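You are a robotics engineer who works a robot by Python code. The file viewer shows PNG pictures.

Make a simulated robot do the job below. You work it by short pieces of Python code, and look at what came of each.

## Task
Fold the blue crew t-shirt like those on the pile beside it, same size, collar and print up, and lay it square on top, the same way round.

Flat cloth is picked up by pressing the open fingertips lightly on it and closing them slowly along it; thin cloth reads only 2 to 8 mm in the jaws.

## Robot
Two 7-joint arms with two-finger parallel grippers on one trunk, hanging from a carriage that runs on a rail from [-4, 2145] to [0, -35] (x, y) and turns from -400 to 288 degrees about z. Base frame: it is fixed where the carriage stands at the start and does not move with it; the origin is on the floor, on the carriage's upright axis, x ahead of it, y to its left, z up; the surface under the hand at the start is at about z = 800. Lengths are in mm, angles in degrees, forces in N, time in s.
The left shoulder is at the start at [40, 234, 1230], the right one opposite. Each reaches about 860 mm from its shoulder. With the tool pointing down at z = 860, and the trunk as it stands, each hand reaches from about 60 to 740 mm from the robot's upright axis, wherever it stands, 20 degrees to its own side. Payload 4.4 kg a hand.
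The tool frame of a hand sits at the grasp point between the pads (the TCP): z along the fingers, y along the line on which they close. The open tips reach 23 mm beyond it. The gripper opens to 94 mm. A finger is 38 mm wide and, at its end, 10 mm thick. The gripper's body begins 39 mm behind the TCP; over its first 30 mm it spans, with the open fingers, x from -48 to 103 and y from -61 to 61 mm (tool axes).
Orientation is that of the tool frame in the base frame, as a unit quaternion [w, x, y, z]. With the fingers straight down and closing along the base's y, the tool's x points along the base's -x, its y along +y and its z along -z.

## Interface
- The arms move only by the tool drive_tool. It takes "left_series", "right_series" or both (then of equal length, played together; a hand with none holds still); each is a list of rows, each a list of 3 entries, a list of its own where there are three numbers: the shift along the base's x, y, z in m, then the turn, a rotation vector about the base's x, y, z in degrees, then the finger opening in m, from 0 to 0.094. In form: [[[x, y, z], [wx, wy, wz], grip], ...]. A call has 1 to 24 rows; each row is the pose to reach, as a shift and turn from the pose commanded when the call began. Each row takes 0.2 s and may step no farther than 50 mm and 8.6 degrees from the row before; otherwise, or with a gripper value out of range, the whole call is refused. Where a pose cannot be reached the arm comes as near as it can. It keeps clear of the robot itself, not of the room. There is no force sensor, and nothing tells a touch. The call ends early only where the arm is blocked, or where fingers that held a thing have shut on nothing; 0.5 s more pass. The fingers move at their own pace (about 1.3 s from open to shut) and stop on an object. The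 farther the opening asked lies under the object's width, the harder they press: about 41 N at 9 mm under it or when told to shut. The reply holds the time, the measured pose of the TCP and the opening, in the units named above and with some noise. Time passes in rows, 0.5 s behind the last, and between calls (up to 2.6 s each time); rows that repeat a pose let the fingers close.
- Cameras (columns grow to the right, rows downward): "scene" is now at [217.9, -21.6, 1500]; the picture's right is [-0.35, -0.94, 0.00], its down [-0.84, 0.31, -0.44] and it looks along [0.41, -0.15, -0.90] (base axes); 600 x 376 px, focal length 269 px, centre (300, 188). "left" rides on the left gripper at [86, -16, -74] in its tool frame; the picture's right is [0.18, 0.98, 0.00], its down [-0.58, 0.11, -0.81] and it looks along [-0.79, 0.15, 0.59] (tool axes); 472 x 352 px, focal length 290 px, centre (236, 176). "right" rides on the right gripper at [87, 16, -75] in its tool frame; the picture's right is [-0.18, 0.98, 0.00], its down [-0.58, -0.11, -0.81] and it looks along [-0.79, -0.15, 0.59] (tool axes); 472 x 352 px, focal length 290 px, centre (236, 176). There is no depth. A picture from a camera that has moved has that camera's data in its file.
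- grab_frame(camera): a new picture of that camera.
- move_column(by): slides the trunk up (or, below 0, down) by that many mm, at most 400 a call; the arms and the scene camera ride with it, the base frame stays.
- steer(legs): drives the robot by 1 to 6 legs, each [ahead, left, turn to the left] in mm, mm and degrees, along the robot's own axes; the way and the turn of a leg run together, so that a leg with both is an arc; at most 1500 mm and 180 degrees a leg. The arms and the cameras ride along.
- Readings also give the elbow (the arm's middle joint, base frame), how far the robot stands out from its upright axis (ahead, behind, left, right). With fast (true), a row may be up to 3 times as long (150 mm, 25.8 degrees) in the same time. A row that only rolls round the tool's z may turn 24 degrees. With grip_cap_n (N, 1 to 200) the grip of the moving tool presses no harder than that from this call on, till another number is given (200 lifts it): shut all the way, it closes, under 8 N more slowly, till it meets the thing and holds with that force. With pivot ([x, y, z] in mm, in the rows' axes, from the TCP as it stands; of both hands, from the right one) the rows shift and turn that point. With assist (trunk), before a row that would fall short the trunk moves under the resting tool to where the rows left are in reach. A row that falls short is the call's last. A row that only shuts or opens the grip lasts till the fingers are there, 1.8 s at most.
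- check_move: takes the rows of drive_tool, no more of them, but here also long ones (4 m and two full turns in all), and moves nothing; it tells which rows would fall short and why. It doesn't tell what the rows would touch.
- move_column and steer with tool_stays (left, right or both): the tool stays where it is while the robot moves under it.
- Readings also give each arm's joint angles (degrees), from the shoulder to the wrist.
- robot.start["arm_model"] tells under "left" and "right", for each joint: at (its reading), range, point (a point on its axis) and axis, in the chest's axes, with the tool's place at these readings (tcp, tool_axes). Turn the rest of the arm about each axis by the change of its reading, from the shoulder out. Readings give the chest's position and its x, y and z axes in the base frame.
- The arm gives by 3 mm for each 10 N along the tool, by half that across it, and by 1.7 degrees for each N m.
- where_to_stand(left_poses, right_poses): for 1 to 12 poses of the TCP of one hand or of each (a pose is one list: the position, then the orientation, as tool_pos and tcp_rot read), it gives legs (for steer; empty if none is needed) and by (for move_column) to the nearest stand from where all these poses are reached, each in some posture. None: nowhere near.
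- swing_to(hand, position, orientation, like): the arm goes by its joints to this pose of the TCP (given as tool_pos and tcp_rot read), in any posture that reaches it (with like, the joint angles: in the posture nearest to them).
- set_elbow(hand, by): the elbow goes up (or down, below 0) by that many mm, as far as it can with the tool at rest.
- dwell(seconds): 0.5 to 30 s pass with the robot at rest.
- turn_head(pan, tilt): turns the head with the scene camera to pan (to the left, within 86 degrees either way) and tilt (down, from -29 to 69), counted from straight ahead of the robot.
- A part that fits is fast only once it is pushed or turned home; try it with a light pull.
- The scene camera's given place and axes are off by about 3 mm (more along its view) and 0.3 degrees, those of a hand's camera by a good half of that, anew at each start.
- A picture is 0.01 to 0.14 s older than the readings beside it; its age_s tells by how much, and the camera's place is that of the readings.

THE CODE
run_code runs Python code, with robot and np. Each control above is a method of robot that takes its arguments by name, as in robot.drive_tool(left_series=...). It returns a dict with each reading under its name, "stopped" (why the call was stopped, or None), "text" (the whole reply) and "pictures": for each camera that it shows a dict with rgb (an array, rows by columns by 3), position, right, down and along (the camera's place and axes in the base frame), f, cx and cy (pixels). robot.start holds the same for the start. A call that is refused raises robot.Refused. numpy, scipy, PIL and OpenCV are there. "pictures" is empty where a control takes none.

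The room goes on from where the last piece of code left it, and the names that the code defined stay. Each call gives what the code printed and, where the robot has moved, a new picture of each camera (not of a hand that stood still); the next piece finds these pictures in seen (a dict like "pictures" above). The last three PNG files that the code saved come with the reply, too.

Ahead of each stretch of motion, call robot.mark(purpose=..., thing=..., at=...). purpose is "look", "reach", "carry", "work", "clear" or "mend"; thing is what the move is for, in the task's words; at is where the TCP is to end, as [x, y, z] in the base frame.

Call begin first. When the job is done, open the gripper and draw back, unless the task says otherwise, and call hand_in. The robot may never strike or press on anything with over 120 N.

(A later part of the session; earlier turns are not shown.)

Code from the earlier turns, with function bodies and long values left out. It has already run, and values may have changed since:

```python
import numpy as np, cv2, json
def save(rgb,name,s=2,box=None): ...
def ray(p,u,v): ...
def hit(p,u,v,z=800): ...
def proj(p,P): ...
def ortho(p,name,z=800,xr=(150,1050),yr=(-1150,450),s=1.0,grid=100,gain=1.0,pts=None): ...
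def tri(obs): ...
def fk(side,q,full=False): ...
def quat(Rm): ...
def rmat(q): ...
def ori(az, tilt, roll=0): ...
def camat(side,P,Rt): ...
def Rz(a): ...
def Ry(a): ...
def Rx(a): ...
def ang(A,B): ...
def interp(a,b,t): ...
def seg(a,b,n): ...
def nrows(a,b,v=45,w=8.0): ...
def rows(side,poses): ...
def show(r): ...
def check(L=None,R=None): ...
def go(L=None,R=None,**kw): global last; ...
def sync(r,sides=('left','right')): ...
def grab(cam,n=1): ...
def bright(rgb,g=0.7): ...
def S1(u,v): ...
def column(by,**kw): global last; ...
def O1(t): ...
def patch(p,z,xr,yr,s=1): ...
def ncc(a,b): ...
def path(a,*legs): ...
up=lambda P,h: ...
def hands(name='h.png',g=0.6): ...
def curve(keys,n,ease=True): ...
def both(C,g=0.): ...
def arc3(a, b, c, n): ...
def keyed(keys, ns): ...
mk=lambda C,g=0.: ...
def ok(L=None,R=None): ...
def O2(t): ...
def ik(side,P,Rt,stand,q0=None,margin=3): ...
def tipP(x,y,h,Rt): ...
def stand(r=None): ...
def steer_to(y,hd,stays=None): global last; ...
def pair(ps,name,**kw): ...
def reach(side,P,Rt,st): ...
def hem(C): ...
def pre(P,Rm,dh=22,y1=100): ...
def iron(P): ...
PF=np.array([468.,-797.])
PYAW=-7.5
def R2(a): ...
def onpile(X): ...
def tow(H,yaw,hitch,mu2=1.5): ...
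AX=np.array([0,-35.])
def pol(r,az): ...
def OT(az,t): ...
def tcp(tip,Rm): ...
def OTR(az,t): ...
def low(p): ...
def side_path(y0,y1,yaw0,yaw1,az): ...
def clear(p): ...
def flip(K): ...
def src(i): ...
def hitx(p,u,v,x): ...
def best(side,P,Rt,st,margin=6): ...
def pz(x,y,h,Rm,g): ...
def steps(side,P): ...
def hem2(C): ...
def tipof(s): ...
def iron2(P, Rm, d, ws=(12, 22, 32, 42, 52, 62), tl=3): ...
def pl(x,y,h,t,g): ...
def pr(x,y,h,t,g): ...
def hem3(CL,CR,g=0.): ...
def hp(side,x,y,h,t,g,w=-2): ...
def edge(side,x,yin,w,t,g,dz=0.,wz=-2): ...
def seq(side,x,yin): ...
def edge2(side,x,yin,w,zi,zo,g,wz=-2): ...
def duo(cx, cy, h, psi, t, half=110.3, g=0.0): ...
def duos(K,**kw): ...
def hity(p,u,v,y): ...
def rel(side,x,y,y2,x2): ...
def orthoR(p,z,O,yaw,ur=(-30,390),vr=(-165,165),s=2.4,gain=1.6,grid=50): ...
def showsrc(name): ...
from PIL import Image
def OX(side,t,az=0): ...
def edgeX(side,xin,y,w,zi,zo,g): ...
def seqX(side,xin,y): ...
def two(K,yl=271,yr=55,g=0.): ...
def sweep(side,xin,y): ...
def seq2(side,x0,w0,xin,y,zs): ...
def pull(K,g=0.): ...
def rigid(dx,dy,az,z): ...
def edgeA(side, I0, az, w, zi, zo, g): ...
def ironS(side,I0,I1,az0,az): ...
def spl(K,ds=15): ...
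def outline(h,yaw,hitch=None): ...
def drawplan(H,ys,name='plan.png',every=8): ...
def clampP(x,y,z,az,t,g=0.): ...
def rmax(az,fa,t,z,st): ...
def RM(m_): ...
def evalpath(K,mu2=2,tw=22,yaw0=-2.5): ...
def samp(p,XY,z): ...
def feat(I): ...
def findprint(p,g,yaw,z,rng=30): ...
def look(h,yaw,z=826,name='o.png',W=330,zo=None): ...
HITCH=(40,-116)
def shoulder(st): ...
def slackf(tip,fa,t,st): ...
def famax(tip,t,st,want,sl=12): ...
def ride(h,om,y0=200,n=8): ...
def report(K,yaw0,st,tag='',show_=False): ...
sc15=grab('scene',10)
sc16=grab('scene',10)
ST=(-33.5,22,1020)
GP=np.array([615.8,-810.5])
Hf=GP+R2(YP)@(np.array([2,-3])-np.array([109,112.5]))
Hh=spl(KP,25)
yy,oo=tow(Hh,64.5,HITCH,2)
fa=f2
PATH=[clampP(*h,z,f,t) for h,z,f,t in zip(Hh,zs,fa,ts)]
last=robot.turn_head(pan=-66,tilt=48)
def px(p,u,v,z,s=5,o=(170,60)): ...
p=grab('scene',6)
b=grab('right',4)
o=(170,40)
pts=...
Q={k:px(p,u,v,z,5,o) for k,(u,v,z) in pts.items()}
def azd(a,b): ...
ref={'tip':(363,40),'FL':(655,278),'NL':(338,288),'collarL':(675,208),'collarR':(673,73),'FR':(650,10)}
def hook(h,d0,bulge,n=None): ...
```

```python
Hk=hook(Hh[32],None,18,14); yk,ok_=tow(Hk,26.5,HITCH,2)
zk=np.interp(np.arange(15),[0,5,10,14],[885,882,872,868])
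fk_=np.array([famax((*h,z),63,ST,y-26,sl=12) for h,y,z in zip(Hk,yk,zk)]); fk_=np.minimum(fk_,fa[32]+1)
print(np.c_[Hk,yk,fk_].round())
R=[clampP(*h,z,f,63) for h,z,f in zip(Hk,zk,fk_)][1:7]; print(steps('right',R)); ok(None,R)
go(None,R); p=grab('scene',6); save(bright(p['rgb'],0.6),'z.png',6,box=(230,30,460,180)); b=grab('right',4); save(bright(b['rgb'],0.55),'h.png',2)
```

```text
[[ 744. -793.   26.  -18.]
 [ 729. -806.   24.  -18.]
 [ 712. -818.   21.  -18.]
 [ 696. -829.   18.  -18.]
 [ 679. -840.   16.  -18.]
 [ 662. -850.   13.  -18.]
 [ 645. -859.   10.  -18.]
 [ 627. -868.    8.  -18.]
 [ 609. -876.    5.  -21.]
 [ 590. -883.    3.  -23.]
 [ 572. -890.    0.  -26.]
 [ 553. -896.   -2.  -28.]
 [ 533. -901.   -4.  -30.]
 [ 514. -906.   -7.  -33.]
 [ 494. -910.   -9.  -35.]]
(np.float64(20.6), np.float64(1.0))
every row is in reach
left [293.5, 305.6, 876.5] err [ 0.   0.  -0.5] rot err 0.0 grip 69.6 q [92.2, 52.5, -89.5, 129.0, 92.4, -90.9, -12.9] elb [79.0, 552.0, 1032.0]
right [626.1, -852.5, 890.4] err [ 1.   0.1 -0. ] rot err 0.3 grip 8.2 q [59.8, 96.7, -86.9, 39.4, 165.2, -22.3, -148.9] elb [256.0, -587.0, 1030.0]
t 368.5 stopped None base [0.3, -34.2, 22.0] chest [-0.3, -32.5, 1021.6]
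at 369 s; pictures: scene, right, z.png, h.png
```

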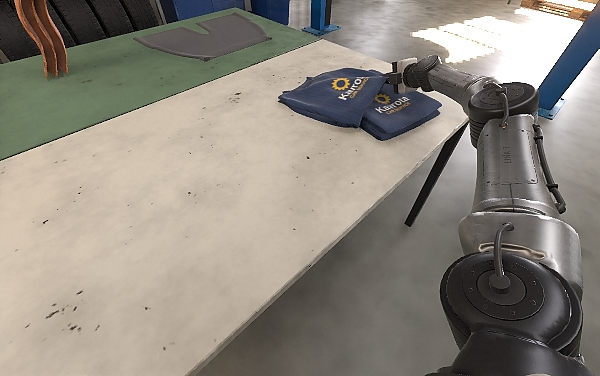

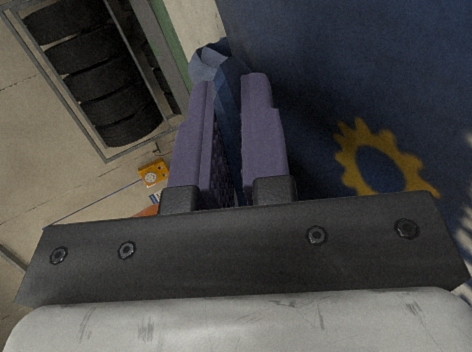

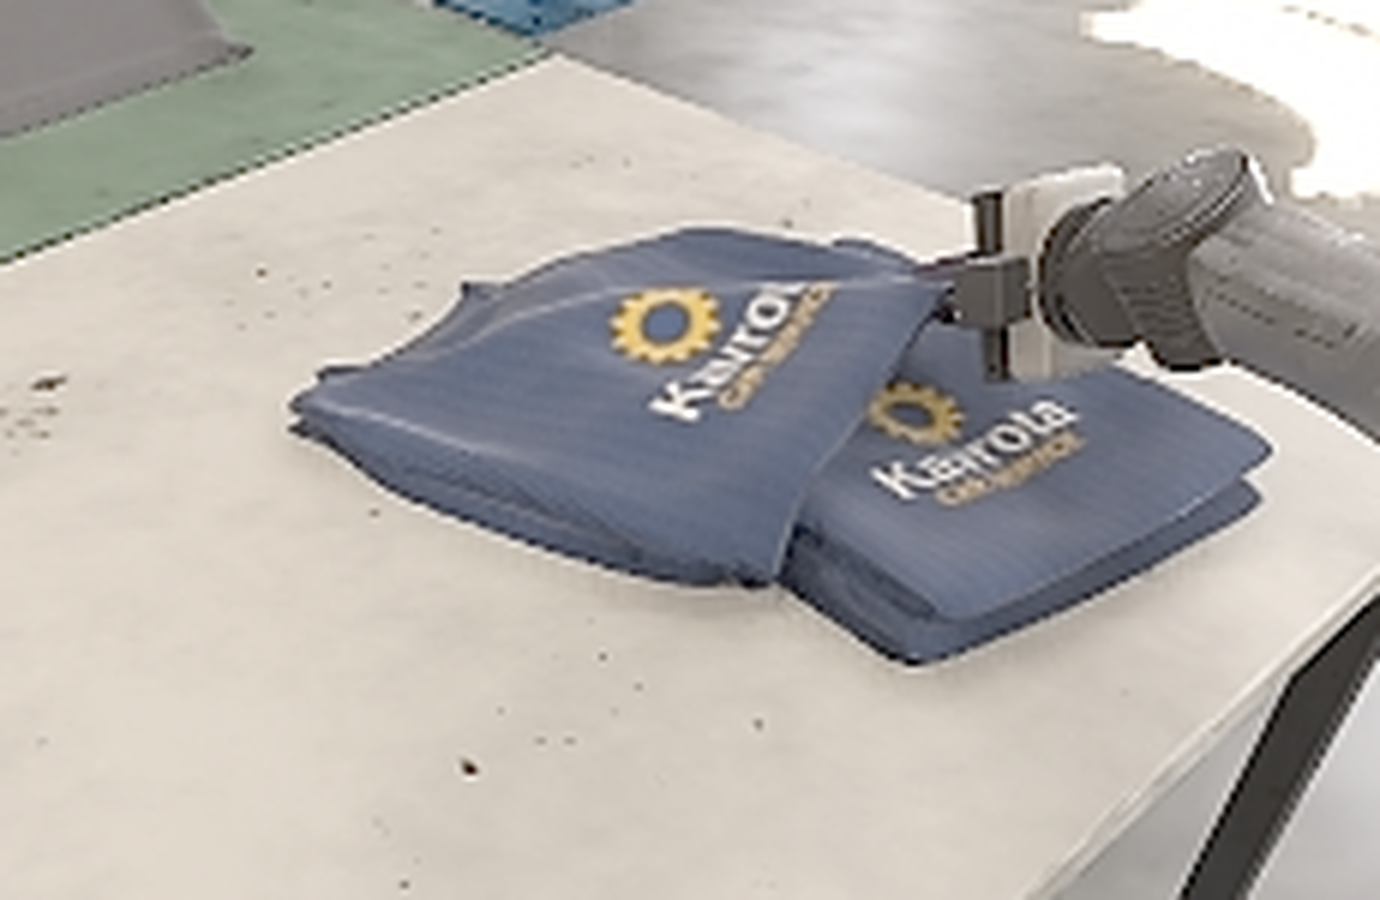

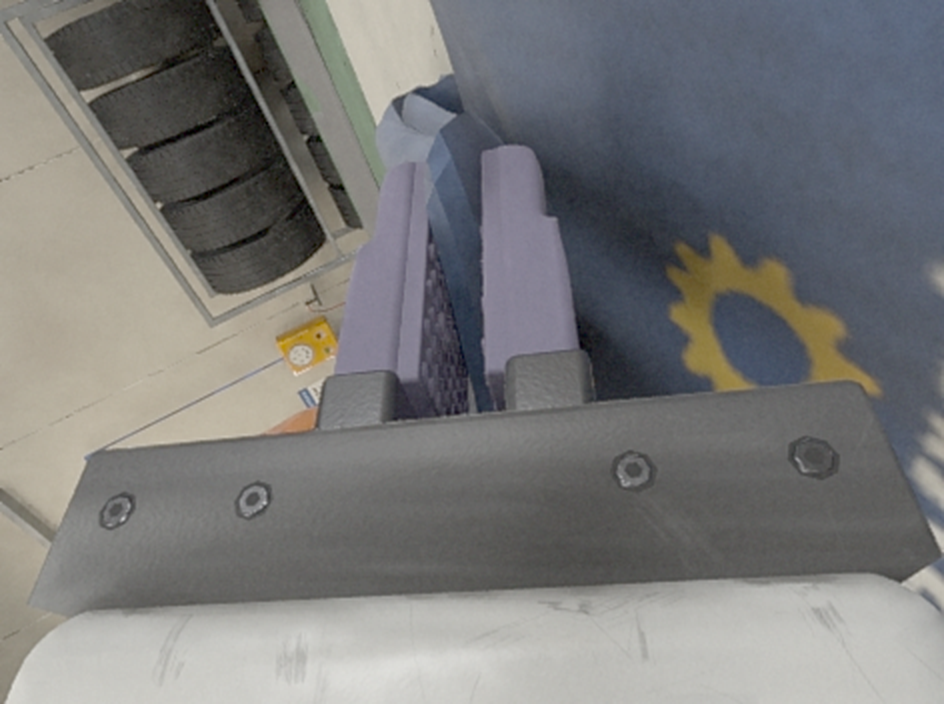

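```python
o=(230,30)
pts={'FLbottom':(290,430,806),'FL':(292,405,820),'le1':(400,500,802),'NL':(775,582,815),'collarL':(318,375,818),'collarR':(462,283,820),'gear':(665,322,866),'pileNL':(912,662,802),'pileNR':(1272,450,825),'pileNLtop':(950,617,828)}
Q={k:px(p,u,v,z,6,o) for k,(u,v,z) in pts.items()}; print(Q)
REF={k:R2(2.5)@(np.array(v,float)-ref['tip']) for k,v in ref.items()}; REF['gear']=np.array([109,112.5]); h=tipof('right')[:2]; print(h)
for k in('FL','NL','collarL','collarR','gear'): print(k,round(azd(h,Q[k])-azd((0,0),REF[k]),1),round(np.linalg.norm(Q[k]-h)),round(np.linalg.norm(REF[k])))
print('left edge',azd(Q['NL'],Q['FL']),'collar line',azd(Q['collarR'],Q['collarL'])-90,'model',yk[6])
R=[clampP(*h_,z,f,63) for h_,z,f in zip(Hk,zk,fk_)][7:]; check(None,R); print(last['text'])
```

```text
{'FLbottom': array([ 884., -572.]), 'FL': array([ 885., -576.]), 'le1': array([ 789., -573.]), 'NL': array([ 583., -647.]), 'collarL': array([ 904., -613.]), 'collarR': array([ 925., -757.]), 'gear': array([ 743., -738.]), 'pileNL': array([ 503., -658.]), 'pileNR': array([ 460., -935.]), 'pileNLtop': array([ 495., -669.])}
[ 644.57392116 -859.10532148]
FL 8.0 371 377
NL 7.9 221 249
collarL 12.7 358 354
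collarR 11.4 298 312
gear 5.0 156 157
left edge 13.2 collar line 8.299999999999997 model 10.471677773003224
every row is in reach
time: 368.5
left_tool_pos: [293.5, 305.6, 876.5]
left_tcp_rot: [0.0, 0.556, 0.831, 0.001]
left_grip_width: 69.6
left_joint angles: [92.2, 52.5, -89.5, 129.0, 92.4, -90.9, -12.9]
left_elbow: [79.0, 552.0, 1032.0]
right_tool_pos: [626.1, -852.5, 890.4]
right_tcp_rot: [0.305, -0.498, 0.691, -0.426]
right_grip_width: 8.2
right_joint angles: [59.8, 96.7, -86.9, 39.4, 165.2, -22.3, -148.9]
right_elbow: [256.0, -587.0, 1030.0]
right joints allow a turn about the tool's z of: [320.0, -30.0]
trunk travel left (down, up): [-157.0, 613.0]
robot x, y, heading: [0.3, -34.2, 22.0]
stands out: [450.0, 90.0, 580.0, 1040.0]
chest position: [-0.3, -32.5, 1021.6]
chest axes: [[0.927, 0.3751, -0.0001], [-0.3751, 0.927, 0.0001], [0.0001, 0.0, 1.0]]
head pan, tilt: [-65.9, 48.1]
at 369 s; pictures: scene
```

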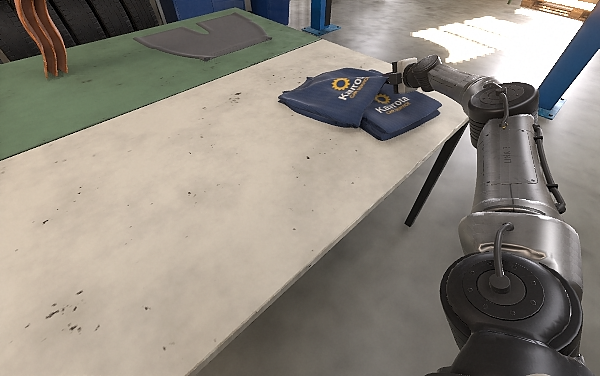

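```python
go(None,R[:4]); p=grab('scene',8); save(bright(p['rgb'],0.6),'z.png',6,box=(260,30,490,180))
A=orthoR(p,845,PF,PYAW,ur=(-40,480),vr=(-200,240),s=2.0,gain=1.4); Image.fromarray(A).save('o.png')
```

```text
left [293.7, 305.7, 876.5] err [ 0.2  0.1 -0.5] rot err 0.0 grip 69.6 q [92.3, 52.5, -89.4, 129.0, 92.5, -91.0, -12.9] elb [79.0, 552.0, 1031.0]
right [554.5, -881.2, 882.3] err [ 1.2 -0.1 -0.1] rot err 0.3 grip 8.2 q [74.5, 106.8, -100.2, 50.8, 151.8, -15.2, -136.3] elb [191.0, -604.0, 1036.0]
t 370.4 stopped None base [0.3, -34.2, 22.0] chest [-0.2, -32.4, 1020.8]
at 370 s; pictures: scene, right, z.png, o.png
```

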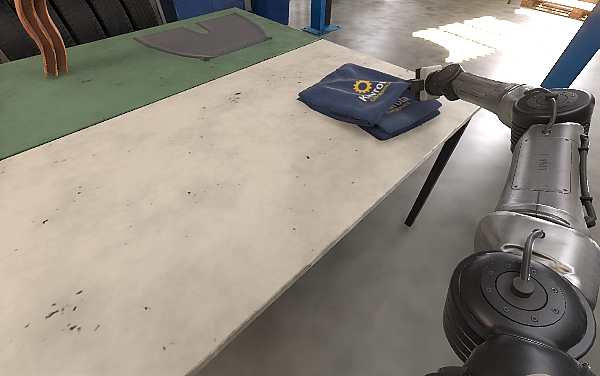

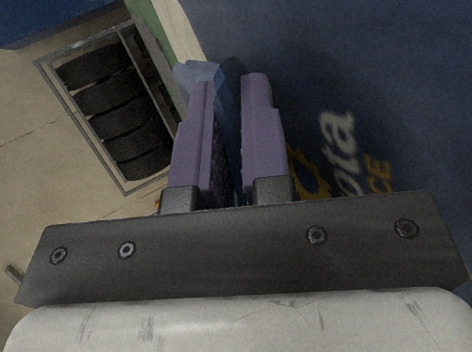

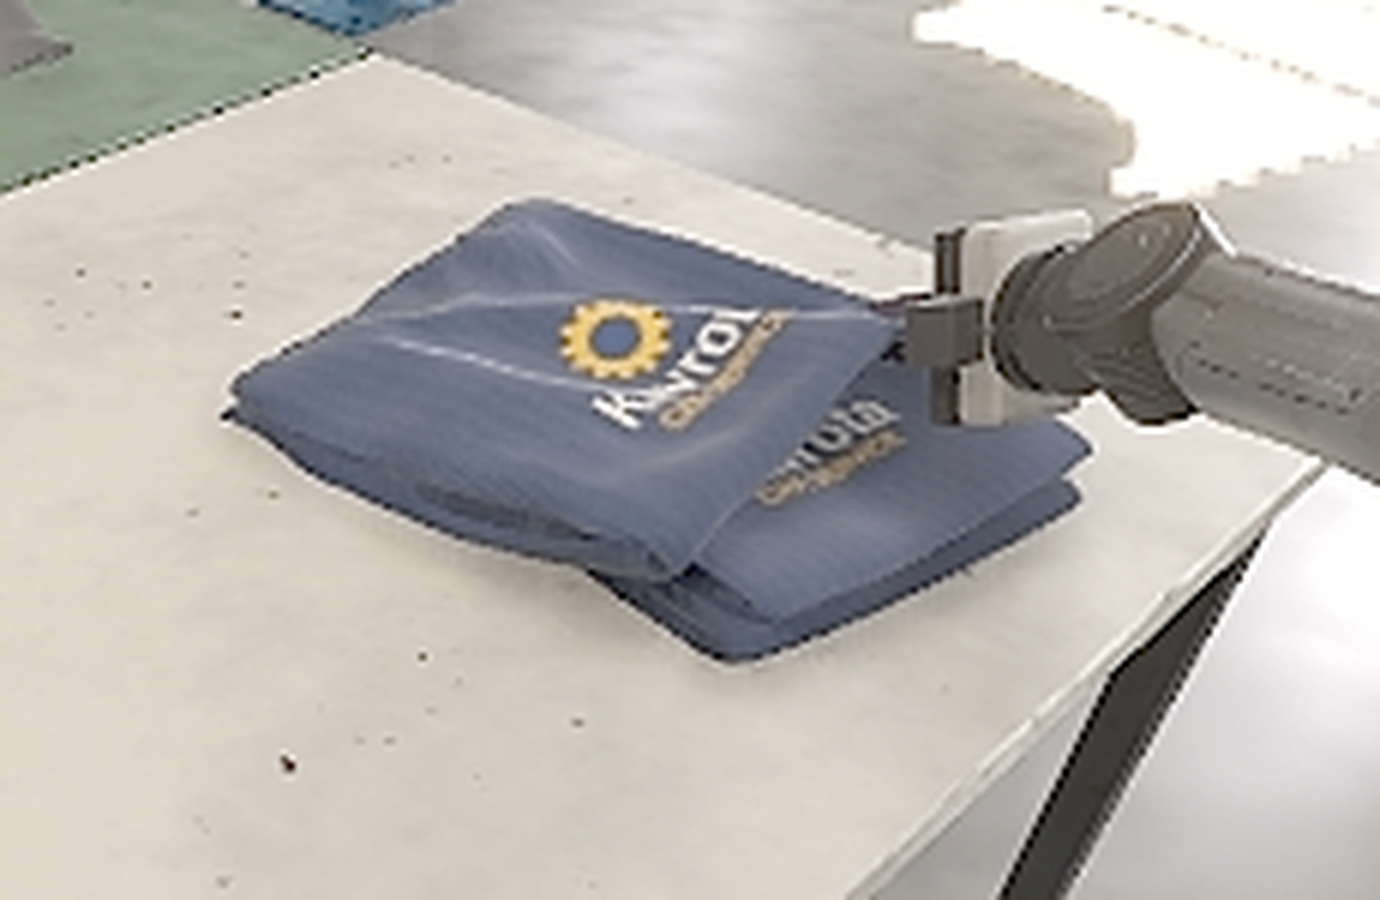

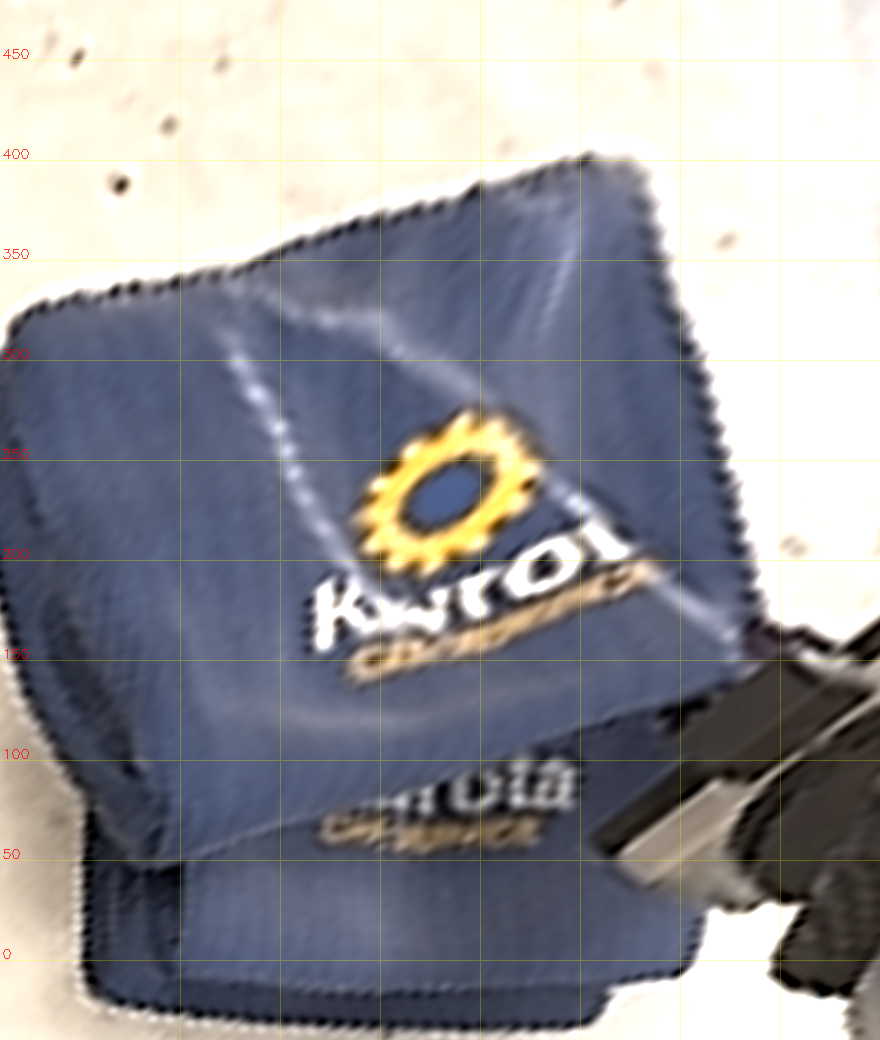

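```python
o=(260,30); h=tipof('right'); print(h)
def byz(k,u,v,zs):
    for z in zs:
        q=px(p,u,v,z,6,o); print(' ',k,z,q,'pileframe',np.round((q-PF)@R2(PYAW)),'yaw',round(azd(h[:2],q)-azd((0,0),REF[k]),1),'dist',round(np.linalg.norm(np.r_[q,z]-h)),round(np.linalg.norm(REF[k])))
byz('FL',222,418,(803,810)); byz('FL',232,388,(822,832)); byz('NL',690,568,(828,838)); byz('FR',525,200,(845,860,870)); byz('gear',616,338,(860,868,876))
for y0 in(-1,1,3,5):
    print(y0,[round(float(tow(hook(h[:2],None,bl,6),y0,HITCH,2)[0][-1]),1) for bl in(0,4,8)],[round(float(tow(hook(h[:2],None,2,6)+np.linspace(0,1,7)[:,None]*[0,dy],y0,HITCH,2)[0][-1]),1) for dy in(-10,10)])
```

```text
[ 571.7505821  -889.97380402  872.        ]
  FL 803 [ 849. -632.] pileframe [356. 213.] yaw 1.2 dist 385 377
  FL 810 [ 841. -624.] pileframe [347. 220.] yaw 2.9 dist 384 377
  FL 822 [ 846. -637.] pileframe [354. 208.] yaw 1.0 dist 376 377
  FL 832 [ 833. -625.] pileframe [339. 218.] yaw 3.7 dist 374 377
  NL 828 [ 546. -674.] pileframe [ 61. 132.] yaw -1.5 dist 222 249
  NL 838 [ 539. -661.] pileframe [ 53. 144.] yaw -0.2 dist 234 249
  FR 845 [ 857. -918.] pileframe [401. -69.] yaw -2.1 dist 288 289
  FR 860 [ 836. -889.] pileframe [377. -43.] yaw 3.7 dist 265 289
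  FR 870 [ 822. -870.] pileframe [360. -26.] yaw 8.1 dist 251 289
  gear 860 [ 685. -786.] pileframe [214.  39.] yaw -3.3 dist 154 157
  gear 868 [ 676. -772.] pileframe [203.  52.] yaw 2.6 dist 157 157
  gear 876 [ 668. -759.] pileframe [193.  64.] yaw 7.8 dist 163 157
-1 [-9.6, -9.9, -10.1] [-7.9, -11.6]
1 [-8.2, -8.4, -8.7] [-6.5, -10.1]
3 [-6.8, -7.0, -7.2] [-5.1, -8.7]
5 [-5.3, -5.6, -5.8] [-3.7, -7.2]
at 370 s; pictures: none, as the robot has not moved
```

```python
Hf2=PF+R2(PYAW)@np.array([50,-110.]); print(Hf2)
Hs=h[:2]+np.linspace(0,1,5)[:,None]*(Hf2-h[:2])
R=[clampP(*q,z,f,63) for q,z,f in zip(Hs[1:],(871,869,866,860),(-28,-30,-32,-33))]; print(steps('right',R)); ok(None,R)
go(None,R); p=grab('scene',8); save(bright(p['rgb'],0.6),'z.png',7,box=(290,40,490,160))
A=orthoR(p,835,PF,PYAW,ur=(-50,430),vr=(-200,220),s=2.0,gain=1.4); B=orthoR(sc16,835,PF,PYAW,ur=(-50,430),vr=(-200,220),s=2.0,gain=1.4); Image.fromarray(np.hstack([A,B])).save('o.png'); b=grab('right',4); save(bright(b['rgb'],0.55),'h.png',2)
```

```text
[ 503.21436192 -912.58524436]
(np.float64(18.8), np.float64(2.4))
every row is in reach
left [294.2, 305.7, 876.7] err [ 0.7  0.1 -0.3] rot err 0.1 grip 69.6 q [92.4, 52.5, -89.4, 129.0, 92.6, -91.0, -12.9] elb [79.0, 552.0, 1031.0]
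right [488.0, -900.6, 870.1] err [ 2.   0.8 -0.3] rot err 0.4 grip 8.2 q [75.2, 114.7, -104.4, 59.4, 142.5, -7.8, -123.7] elb [140.0, -609.0, 1046.0]
t 371.9 stopped None base [0.3, -34.2, 22.0] chest [0.3, -32.3, 1020.3]
at 372 s; pictures: scene, right, z.png, o.png, h.png
```

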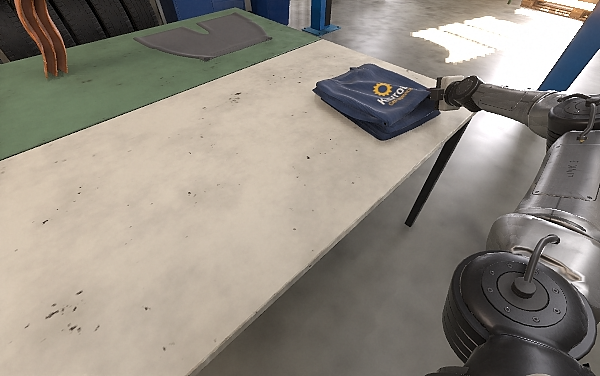

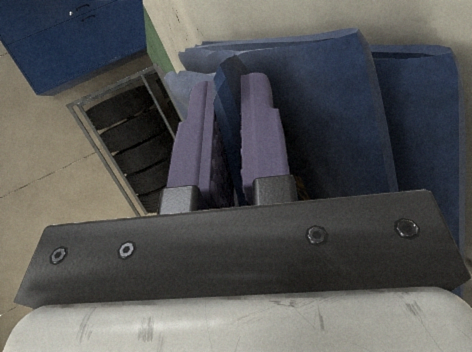

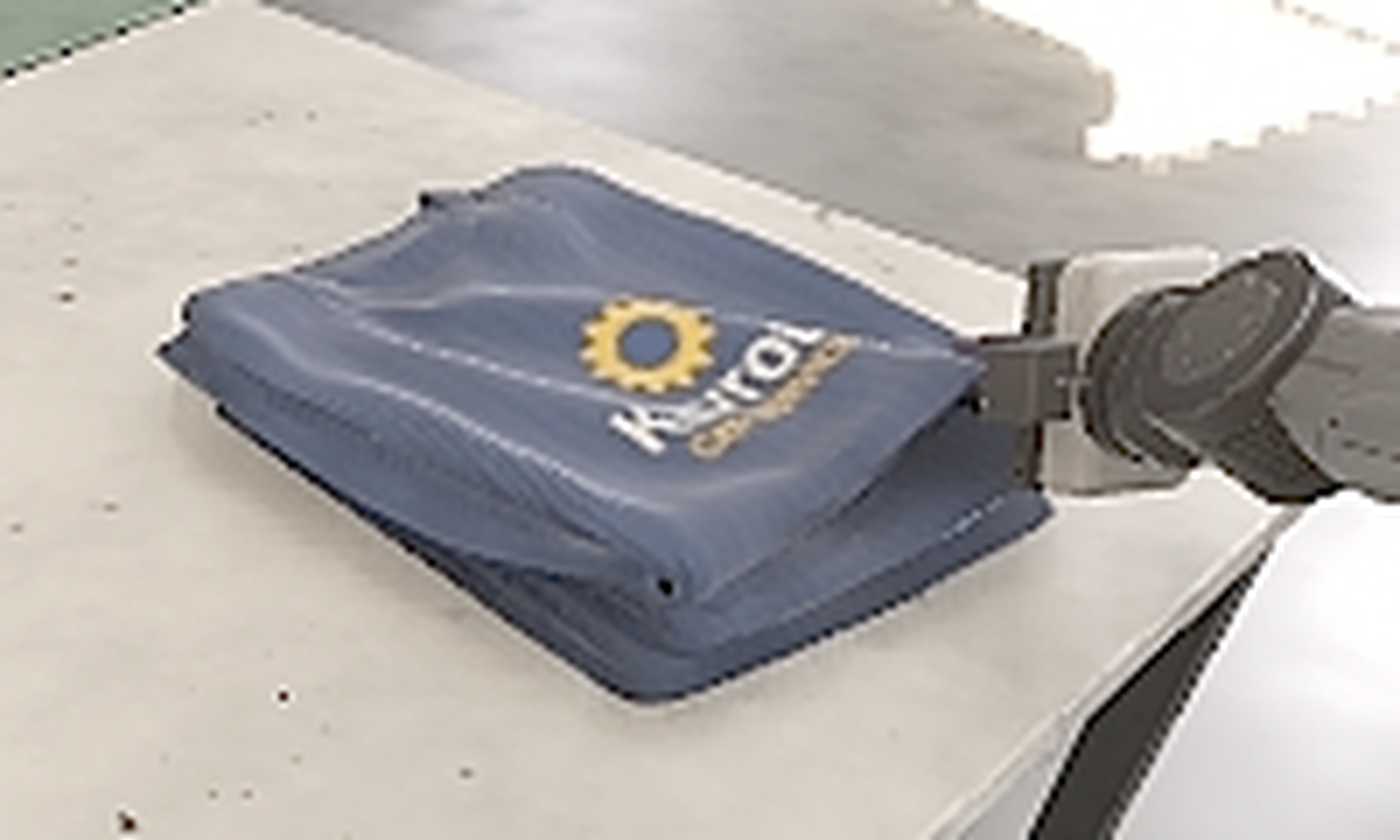

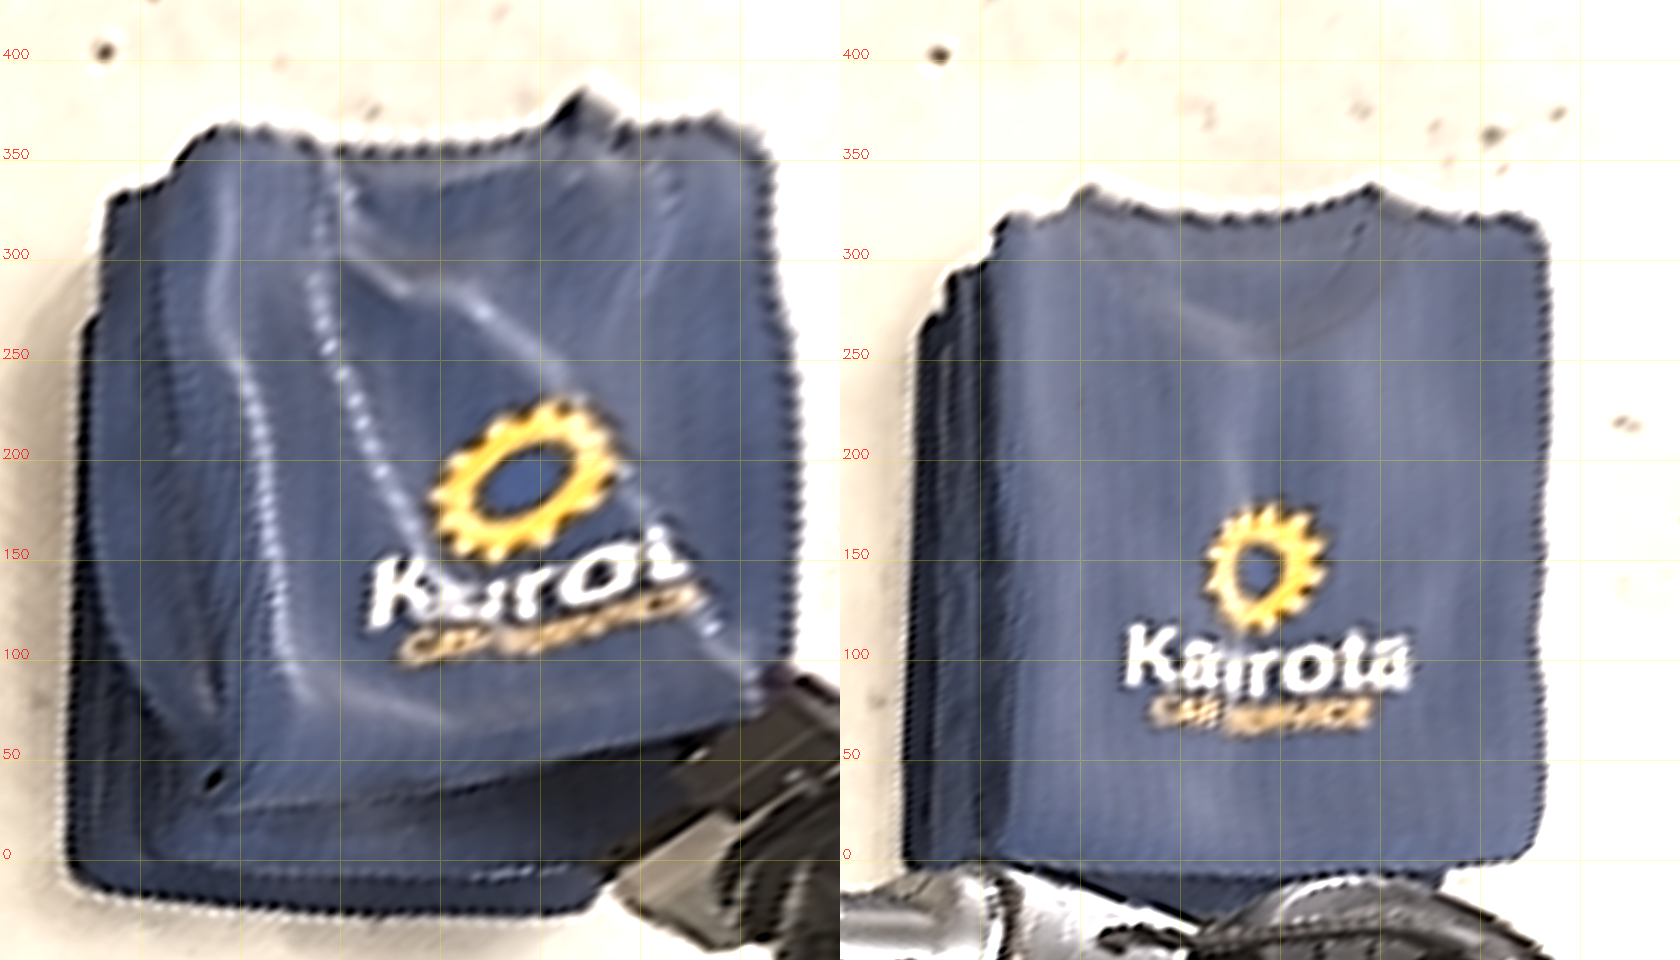

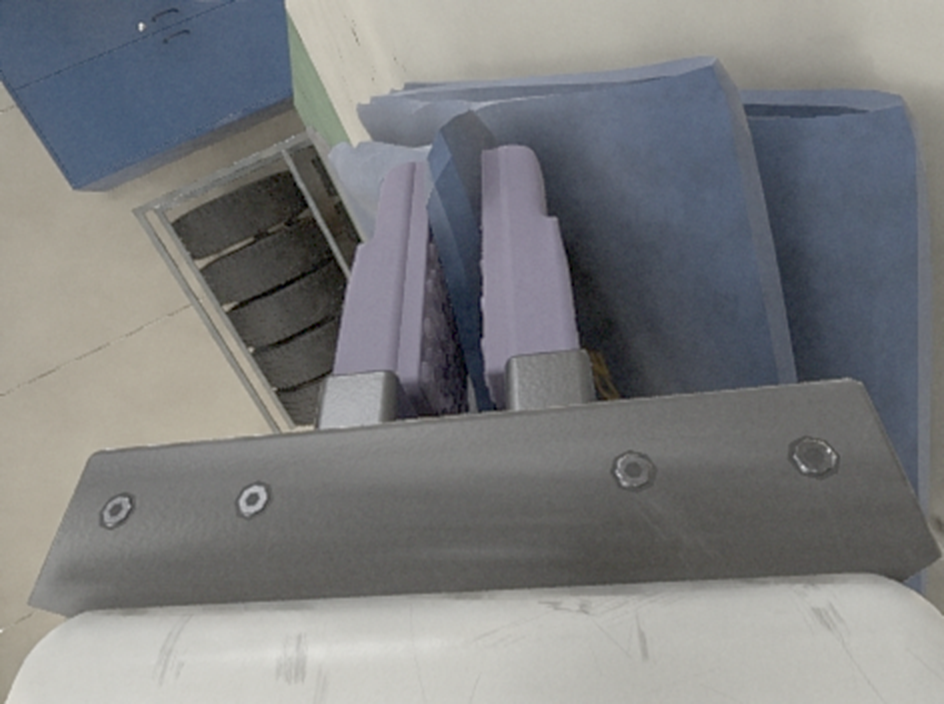

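```python
b=grab('right',8); save(bright(b['rgb'],0.55),'h.png',6,box=(140,0,380,130))
def PFm(q): return np.r_[np.round((np.array(q[:2])-PF)@R2(PYAW)),round(q[2])]
print('cam',PFm(b['position']),'tip',PFm(tipof('right')))
for nm,uv,zs in[('pile NR top',(358.5,29),(824,828,832)),('pile FR top',(179,52),(824,828,832)),('lower NR',(451,47),(808,812,816)),('my FR',(165,73.5),(835,845,855)),('my right edge',(190,71.5),(840,850)),('my NR',(236,55),(860,868))]:
    print(nm,[PFm(hit(b,*uv,z)) for z in zs])
o=(290,40)
def px7(u,v,z): return PFm(hit(p,u/7+o[0],v/7+o[1],z))
for nm,uv,zs in[('FLhem',(157,350),(820,828,836)),('FL',(187,300),(835,845,855)),('left mid',(400,510),(822,830,838)),('NL',(680,605),(830,836)),('fold mid',(830,520),(836,845)),('collarR',(422,197),(835,845,855)),('FR',(560,168),(845,855,865)),('gear',(649,343),(860,866,872)),('pile NL top',(680,652),(824,830))]:
    print(nm,[px7(*uv,z) for z in zs])
print(tri([(b,358.5,29),(sc15,*proj(sc15,np.r_[PF+R2(PYAW)@np.array([5,-138]),828.]))]))
```

```text
cam [ -72. -147.  888.] tip [  50. -110.  860.]
pile NR top [array([   8., -130.,  824.]), array([   3., -131.,  828.]), array([  -2., -132.,  832.])]
pile FR top [array([ 370., -131.,  824.]), array([ 343., -132.,  828.]), array([ 315., -133.,  832.])]
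lower NR [array([  -7., -117.,  808.]), array([ -10., -119.,  812.]), array([ -13., -120.,  816.])]
my FR [array([630., -94., 835.]), array([ 498., -104.,  845.]), array([ 366., -114.,  855.])]
my right edge [array([ 245., -115.,  840.]), array([ 179., -121.,  850.])]
my NR [array([  17., -137.,  860.]), array([  -8., -140.,  868.])]
FLhem [array([354., 146., 820.]), array([343., 155., 828.]), array([331., 165., 836.])]
FL [array([364., 118., 835.]), array([349., 131., 845.]), array([334., 144., 855.])]
left mid [array([167., 149., 822.]), array([158., 159., 830.]), array([149., 168., 838.])]
NL [array([ 32., 112., 830.]), array([ 27., 120., 836.])]
fold mid [array([ 31.,  16., 836.]), array([ 23.,  29., 845.])]
collarR [array([380., -65., 835.]), array([364., -48., 845.]), array([349., -32., 855.])]
FR [array([ 345., -137.,  845.]), array([ 330., -118.,  855.]), array([ 314., -100.,  865.])]
gear [array([161.,  -2., 860.]), array([154.,   8., 866.]), array([147.,  18., 872.])]
pile NL top [array([ 14., 130., 824.]), array([  9., 138., 830.])]
(array([ 452.44763022, -927.84994427,  831.20784841]), [array([-5.7,  0.3]), array([-0.1,  0.4])])
at 372 s; pictures: h.png
```

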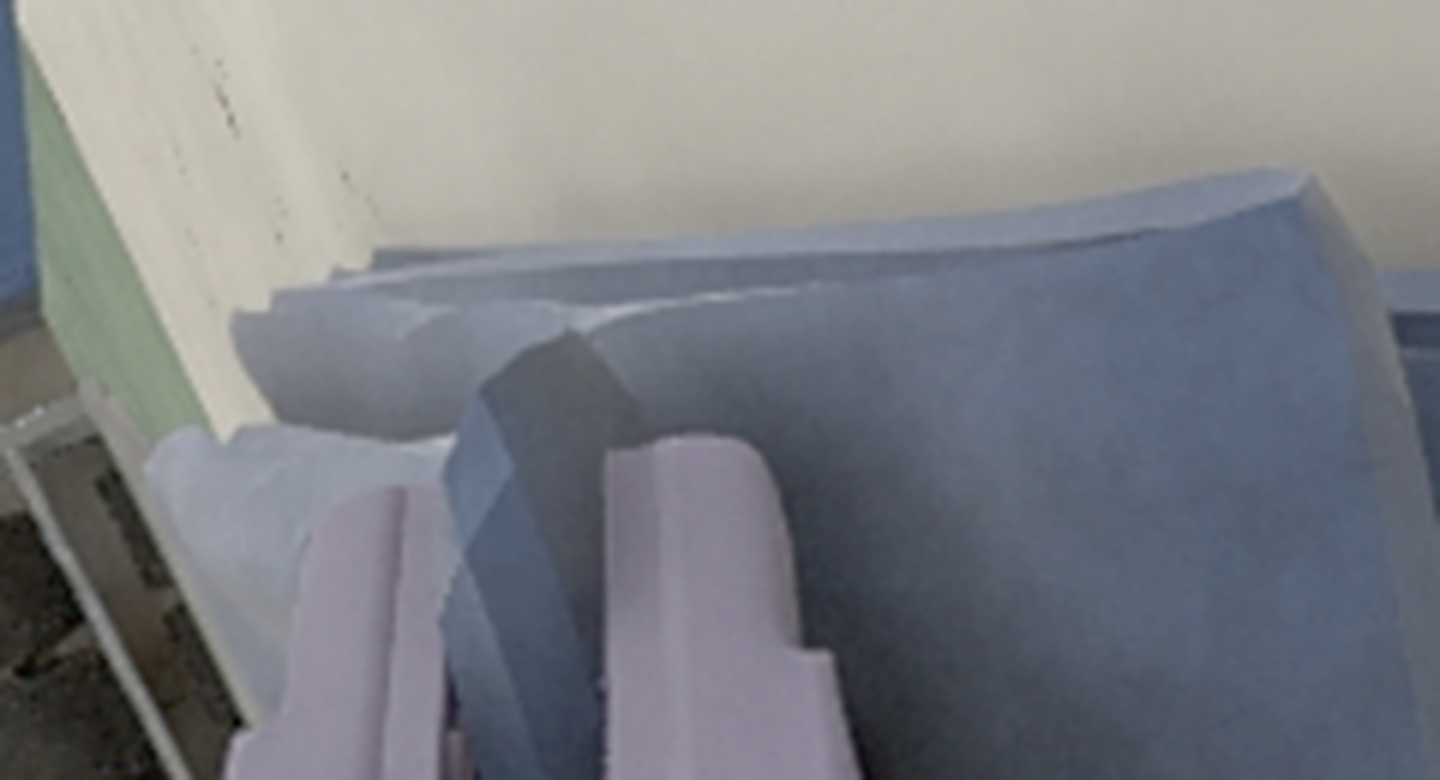

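```python
def W(u,v): return PF+R2(PYAW)@np.array([u,v],float)
R=[clampP(*W(u,v),z,-33,63) for u,v,z in[(42,-114,859),(34,-118,858),(29,-121,856),(31,-119,850),(35,-114.5,845.5)]]
E=R[-1]; upv=-E[1][:,1] if E[1][2,1]<0 else E[1][:,1]; print(np.round(upv,2))
R+=[[E[0]+upv*(w-8)/2,E[1],g] for w,g in[(8,0.016),(14,0.026),(23,0.034),(32,0.034)]]
print(steps('right',R)); ok(None,R)
robot.mark(purpose='carry',thing='blue crew t-shirt',at=[float(v) for v in E[0]])
go(None,R); p=grab('scene',8); save(bright(p['rgb'],0.6),'z.png',7,box=(290,40,490,160)); b=grab('right',4); save(bright(b['rgb'],0.55),'h.png',2.5)
```

```text
[ 0.38 -0.25  0.89]
(np.float64(9.0), np.float64(0.0))
every row is in reach
left [293.4, 304.2, 876.0] err [-0.1 -1.4 -1. ] rot err 0.0 grip 69.6 q [92.4, 52.4, -89.4, 129.0, 92.6, -91.1, -12.9] elb [79.0, 552.0, 1031.0]
right [472.5, -910.2, 869.9] err [-2.6 -3.3  3.3] rot err 0.4 grip 33.3 q [79.4, 116.1, -105.6, 58.6, 140.2, -9.7, -124.5] elb [129.0, -610.0, 1037.0]
t 374.8 stopped None base [0.3, -34.2, 22.0] chest [-0.5, -33.5, 1020.1]
at 375 s; pictures: scene, right, z.png, h.png
```

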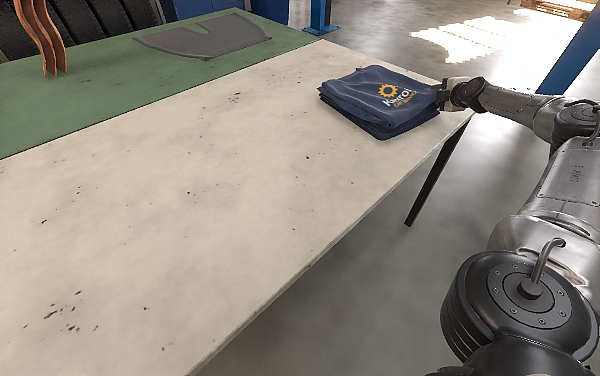

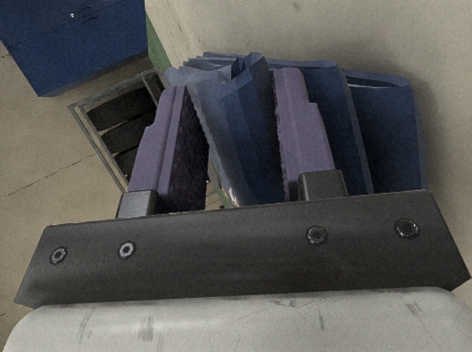

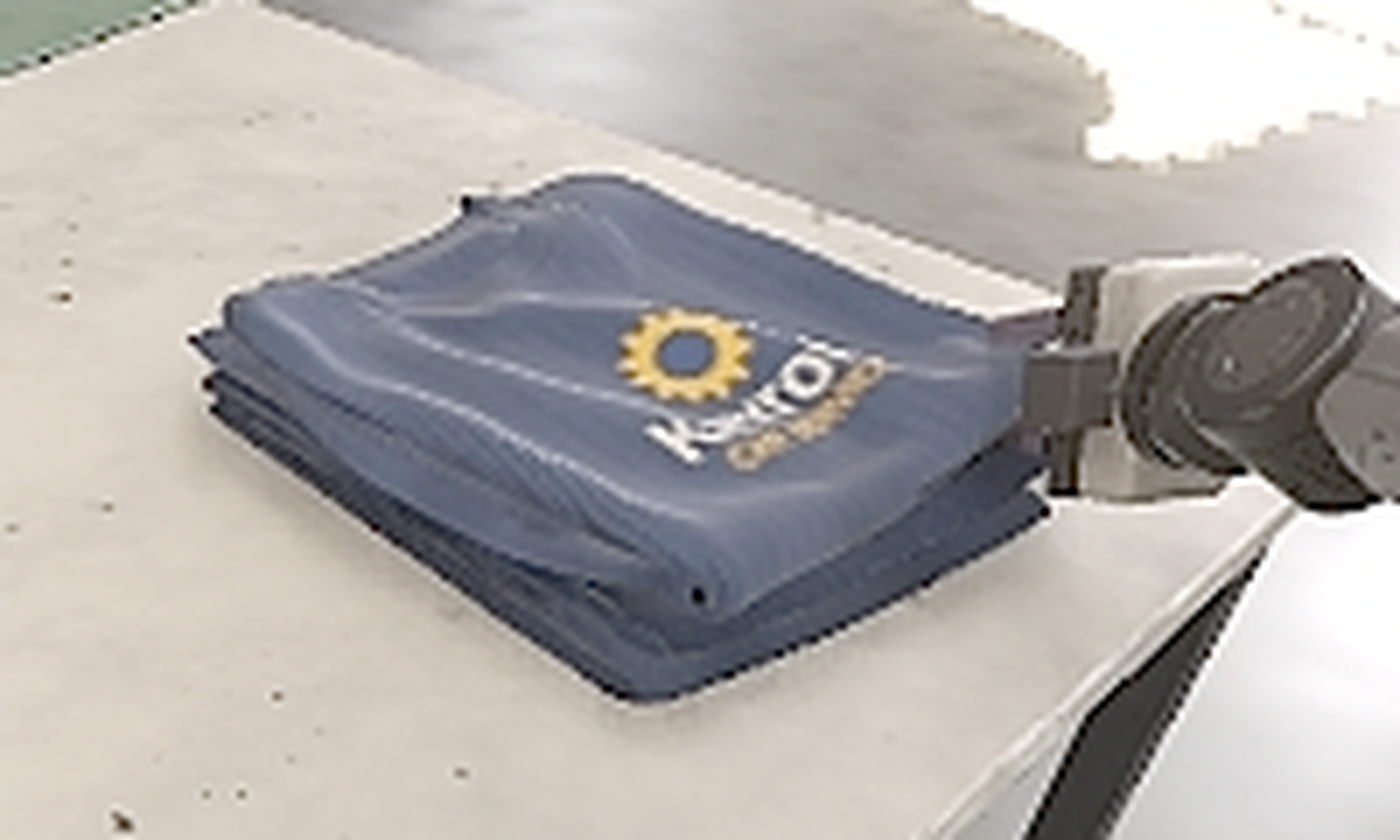

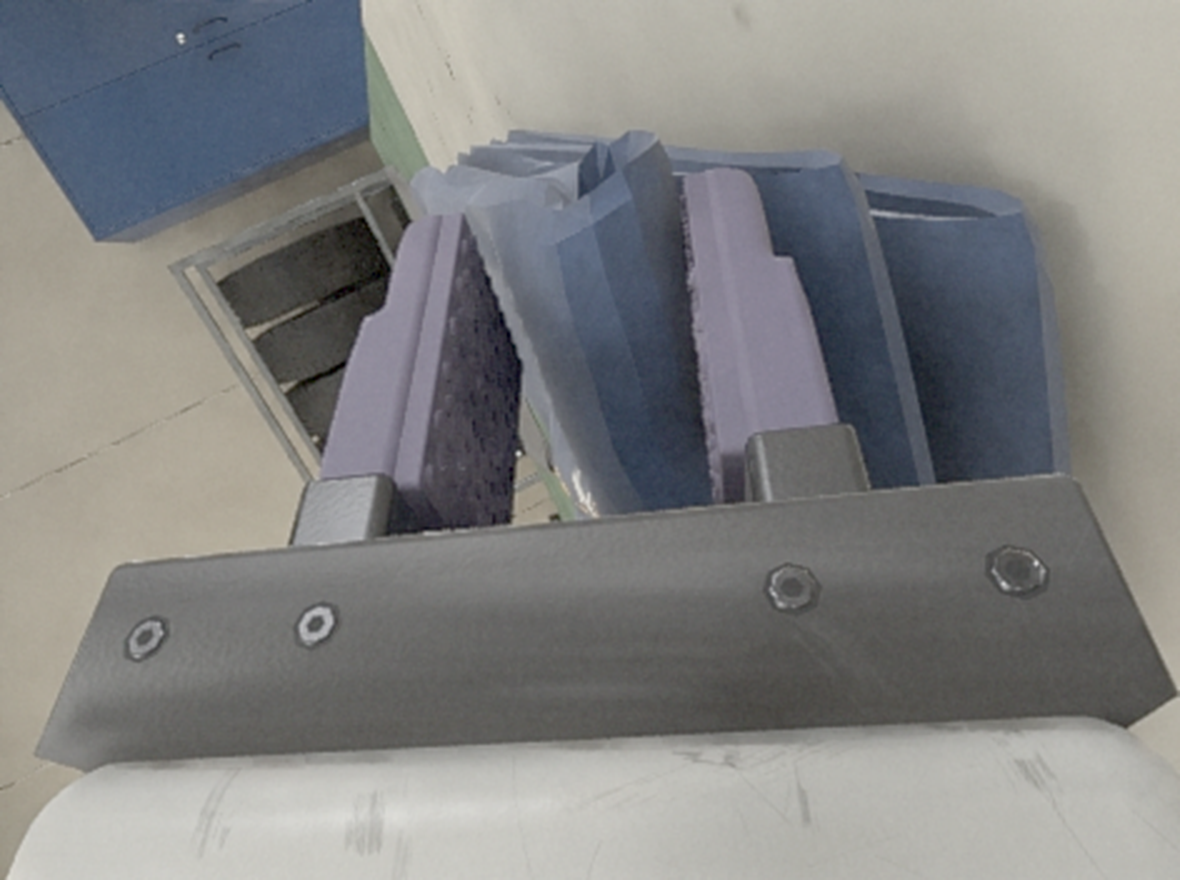

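```python
t0=tipof('right'); e=np.r_[R2(-33)@np.array([1.,0]),0]; print(t0)
KK=[(1,6,63,0.036),(10,7,62,0.036),(24,7,60,0.036),(40,8,58,0.036),(56,13,56,0.036),(72,32,54,0.04),(88,64,53,0.04),(104,100,52,0.04)]
R=[clampP(*(t0-d*e+[0,0,dz]),-33,t,g) for d,dz,t,g in KK]; print(steps('right',R)); ok(None,R)
robot.mark(purpose='clear',thing='blue crew t-shirt',at=[float(v) for v in R[-1][0]])
go(None,R); p=grab('scene',10); save(bright(p['rgb'],0.6),'z.png',7,box=(290,40,490,160)); b=grab('right',6); save(bright(b['rgb'],0.55),'h.png',2.5)
A=orthoR(p,850,PF,PYAW,ur=(-50,430),vr=(-200,220),s=2.0,gain=1.4); B=orthoR(sc16,830,PF,PYAW,ur=(-50,430),vr=(-200,220),s=2.0,gain=1.4); Image.fromarray(np.hstack([A,B])).save('o.png')
```

```text
[ 492.32430278 -918.05598473  856.19207829]
(np.float64(39.6), np.float64(2.0))
every row is in reach
left [293.7, 305.4, 876.5] err [ 0.2 -0.2 -0.5] rot err 0.0 grip 69.6 q [92.4, 52.4, -89.4, 129.0, 92.6, -91.1, -12.9] elb [79.0, 552.0, 1031.0]
right [391.5, -851.2, 970.6] err [1.6 0.3 0.2] rot err 0.2 grip 40.2 q [50.1, 135.2, -89.7, 81.5, 138.3, -16.7, -107.0] elb [59.0, -570.0, 1177.0]
t 376.9 stopped None base [0.3, -34.2, 22.0] chest [-0.1, -32.6, 1020.2]
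at 377 s; pictures: scene, right, z.png, h.png, o.png
```

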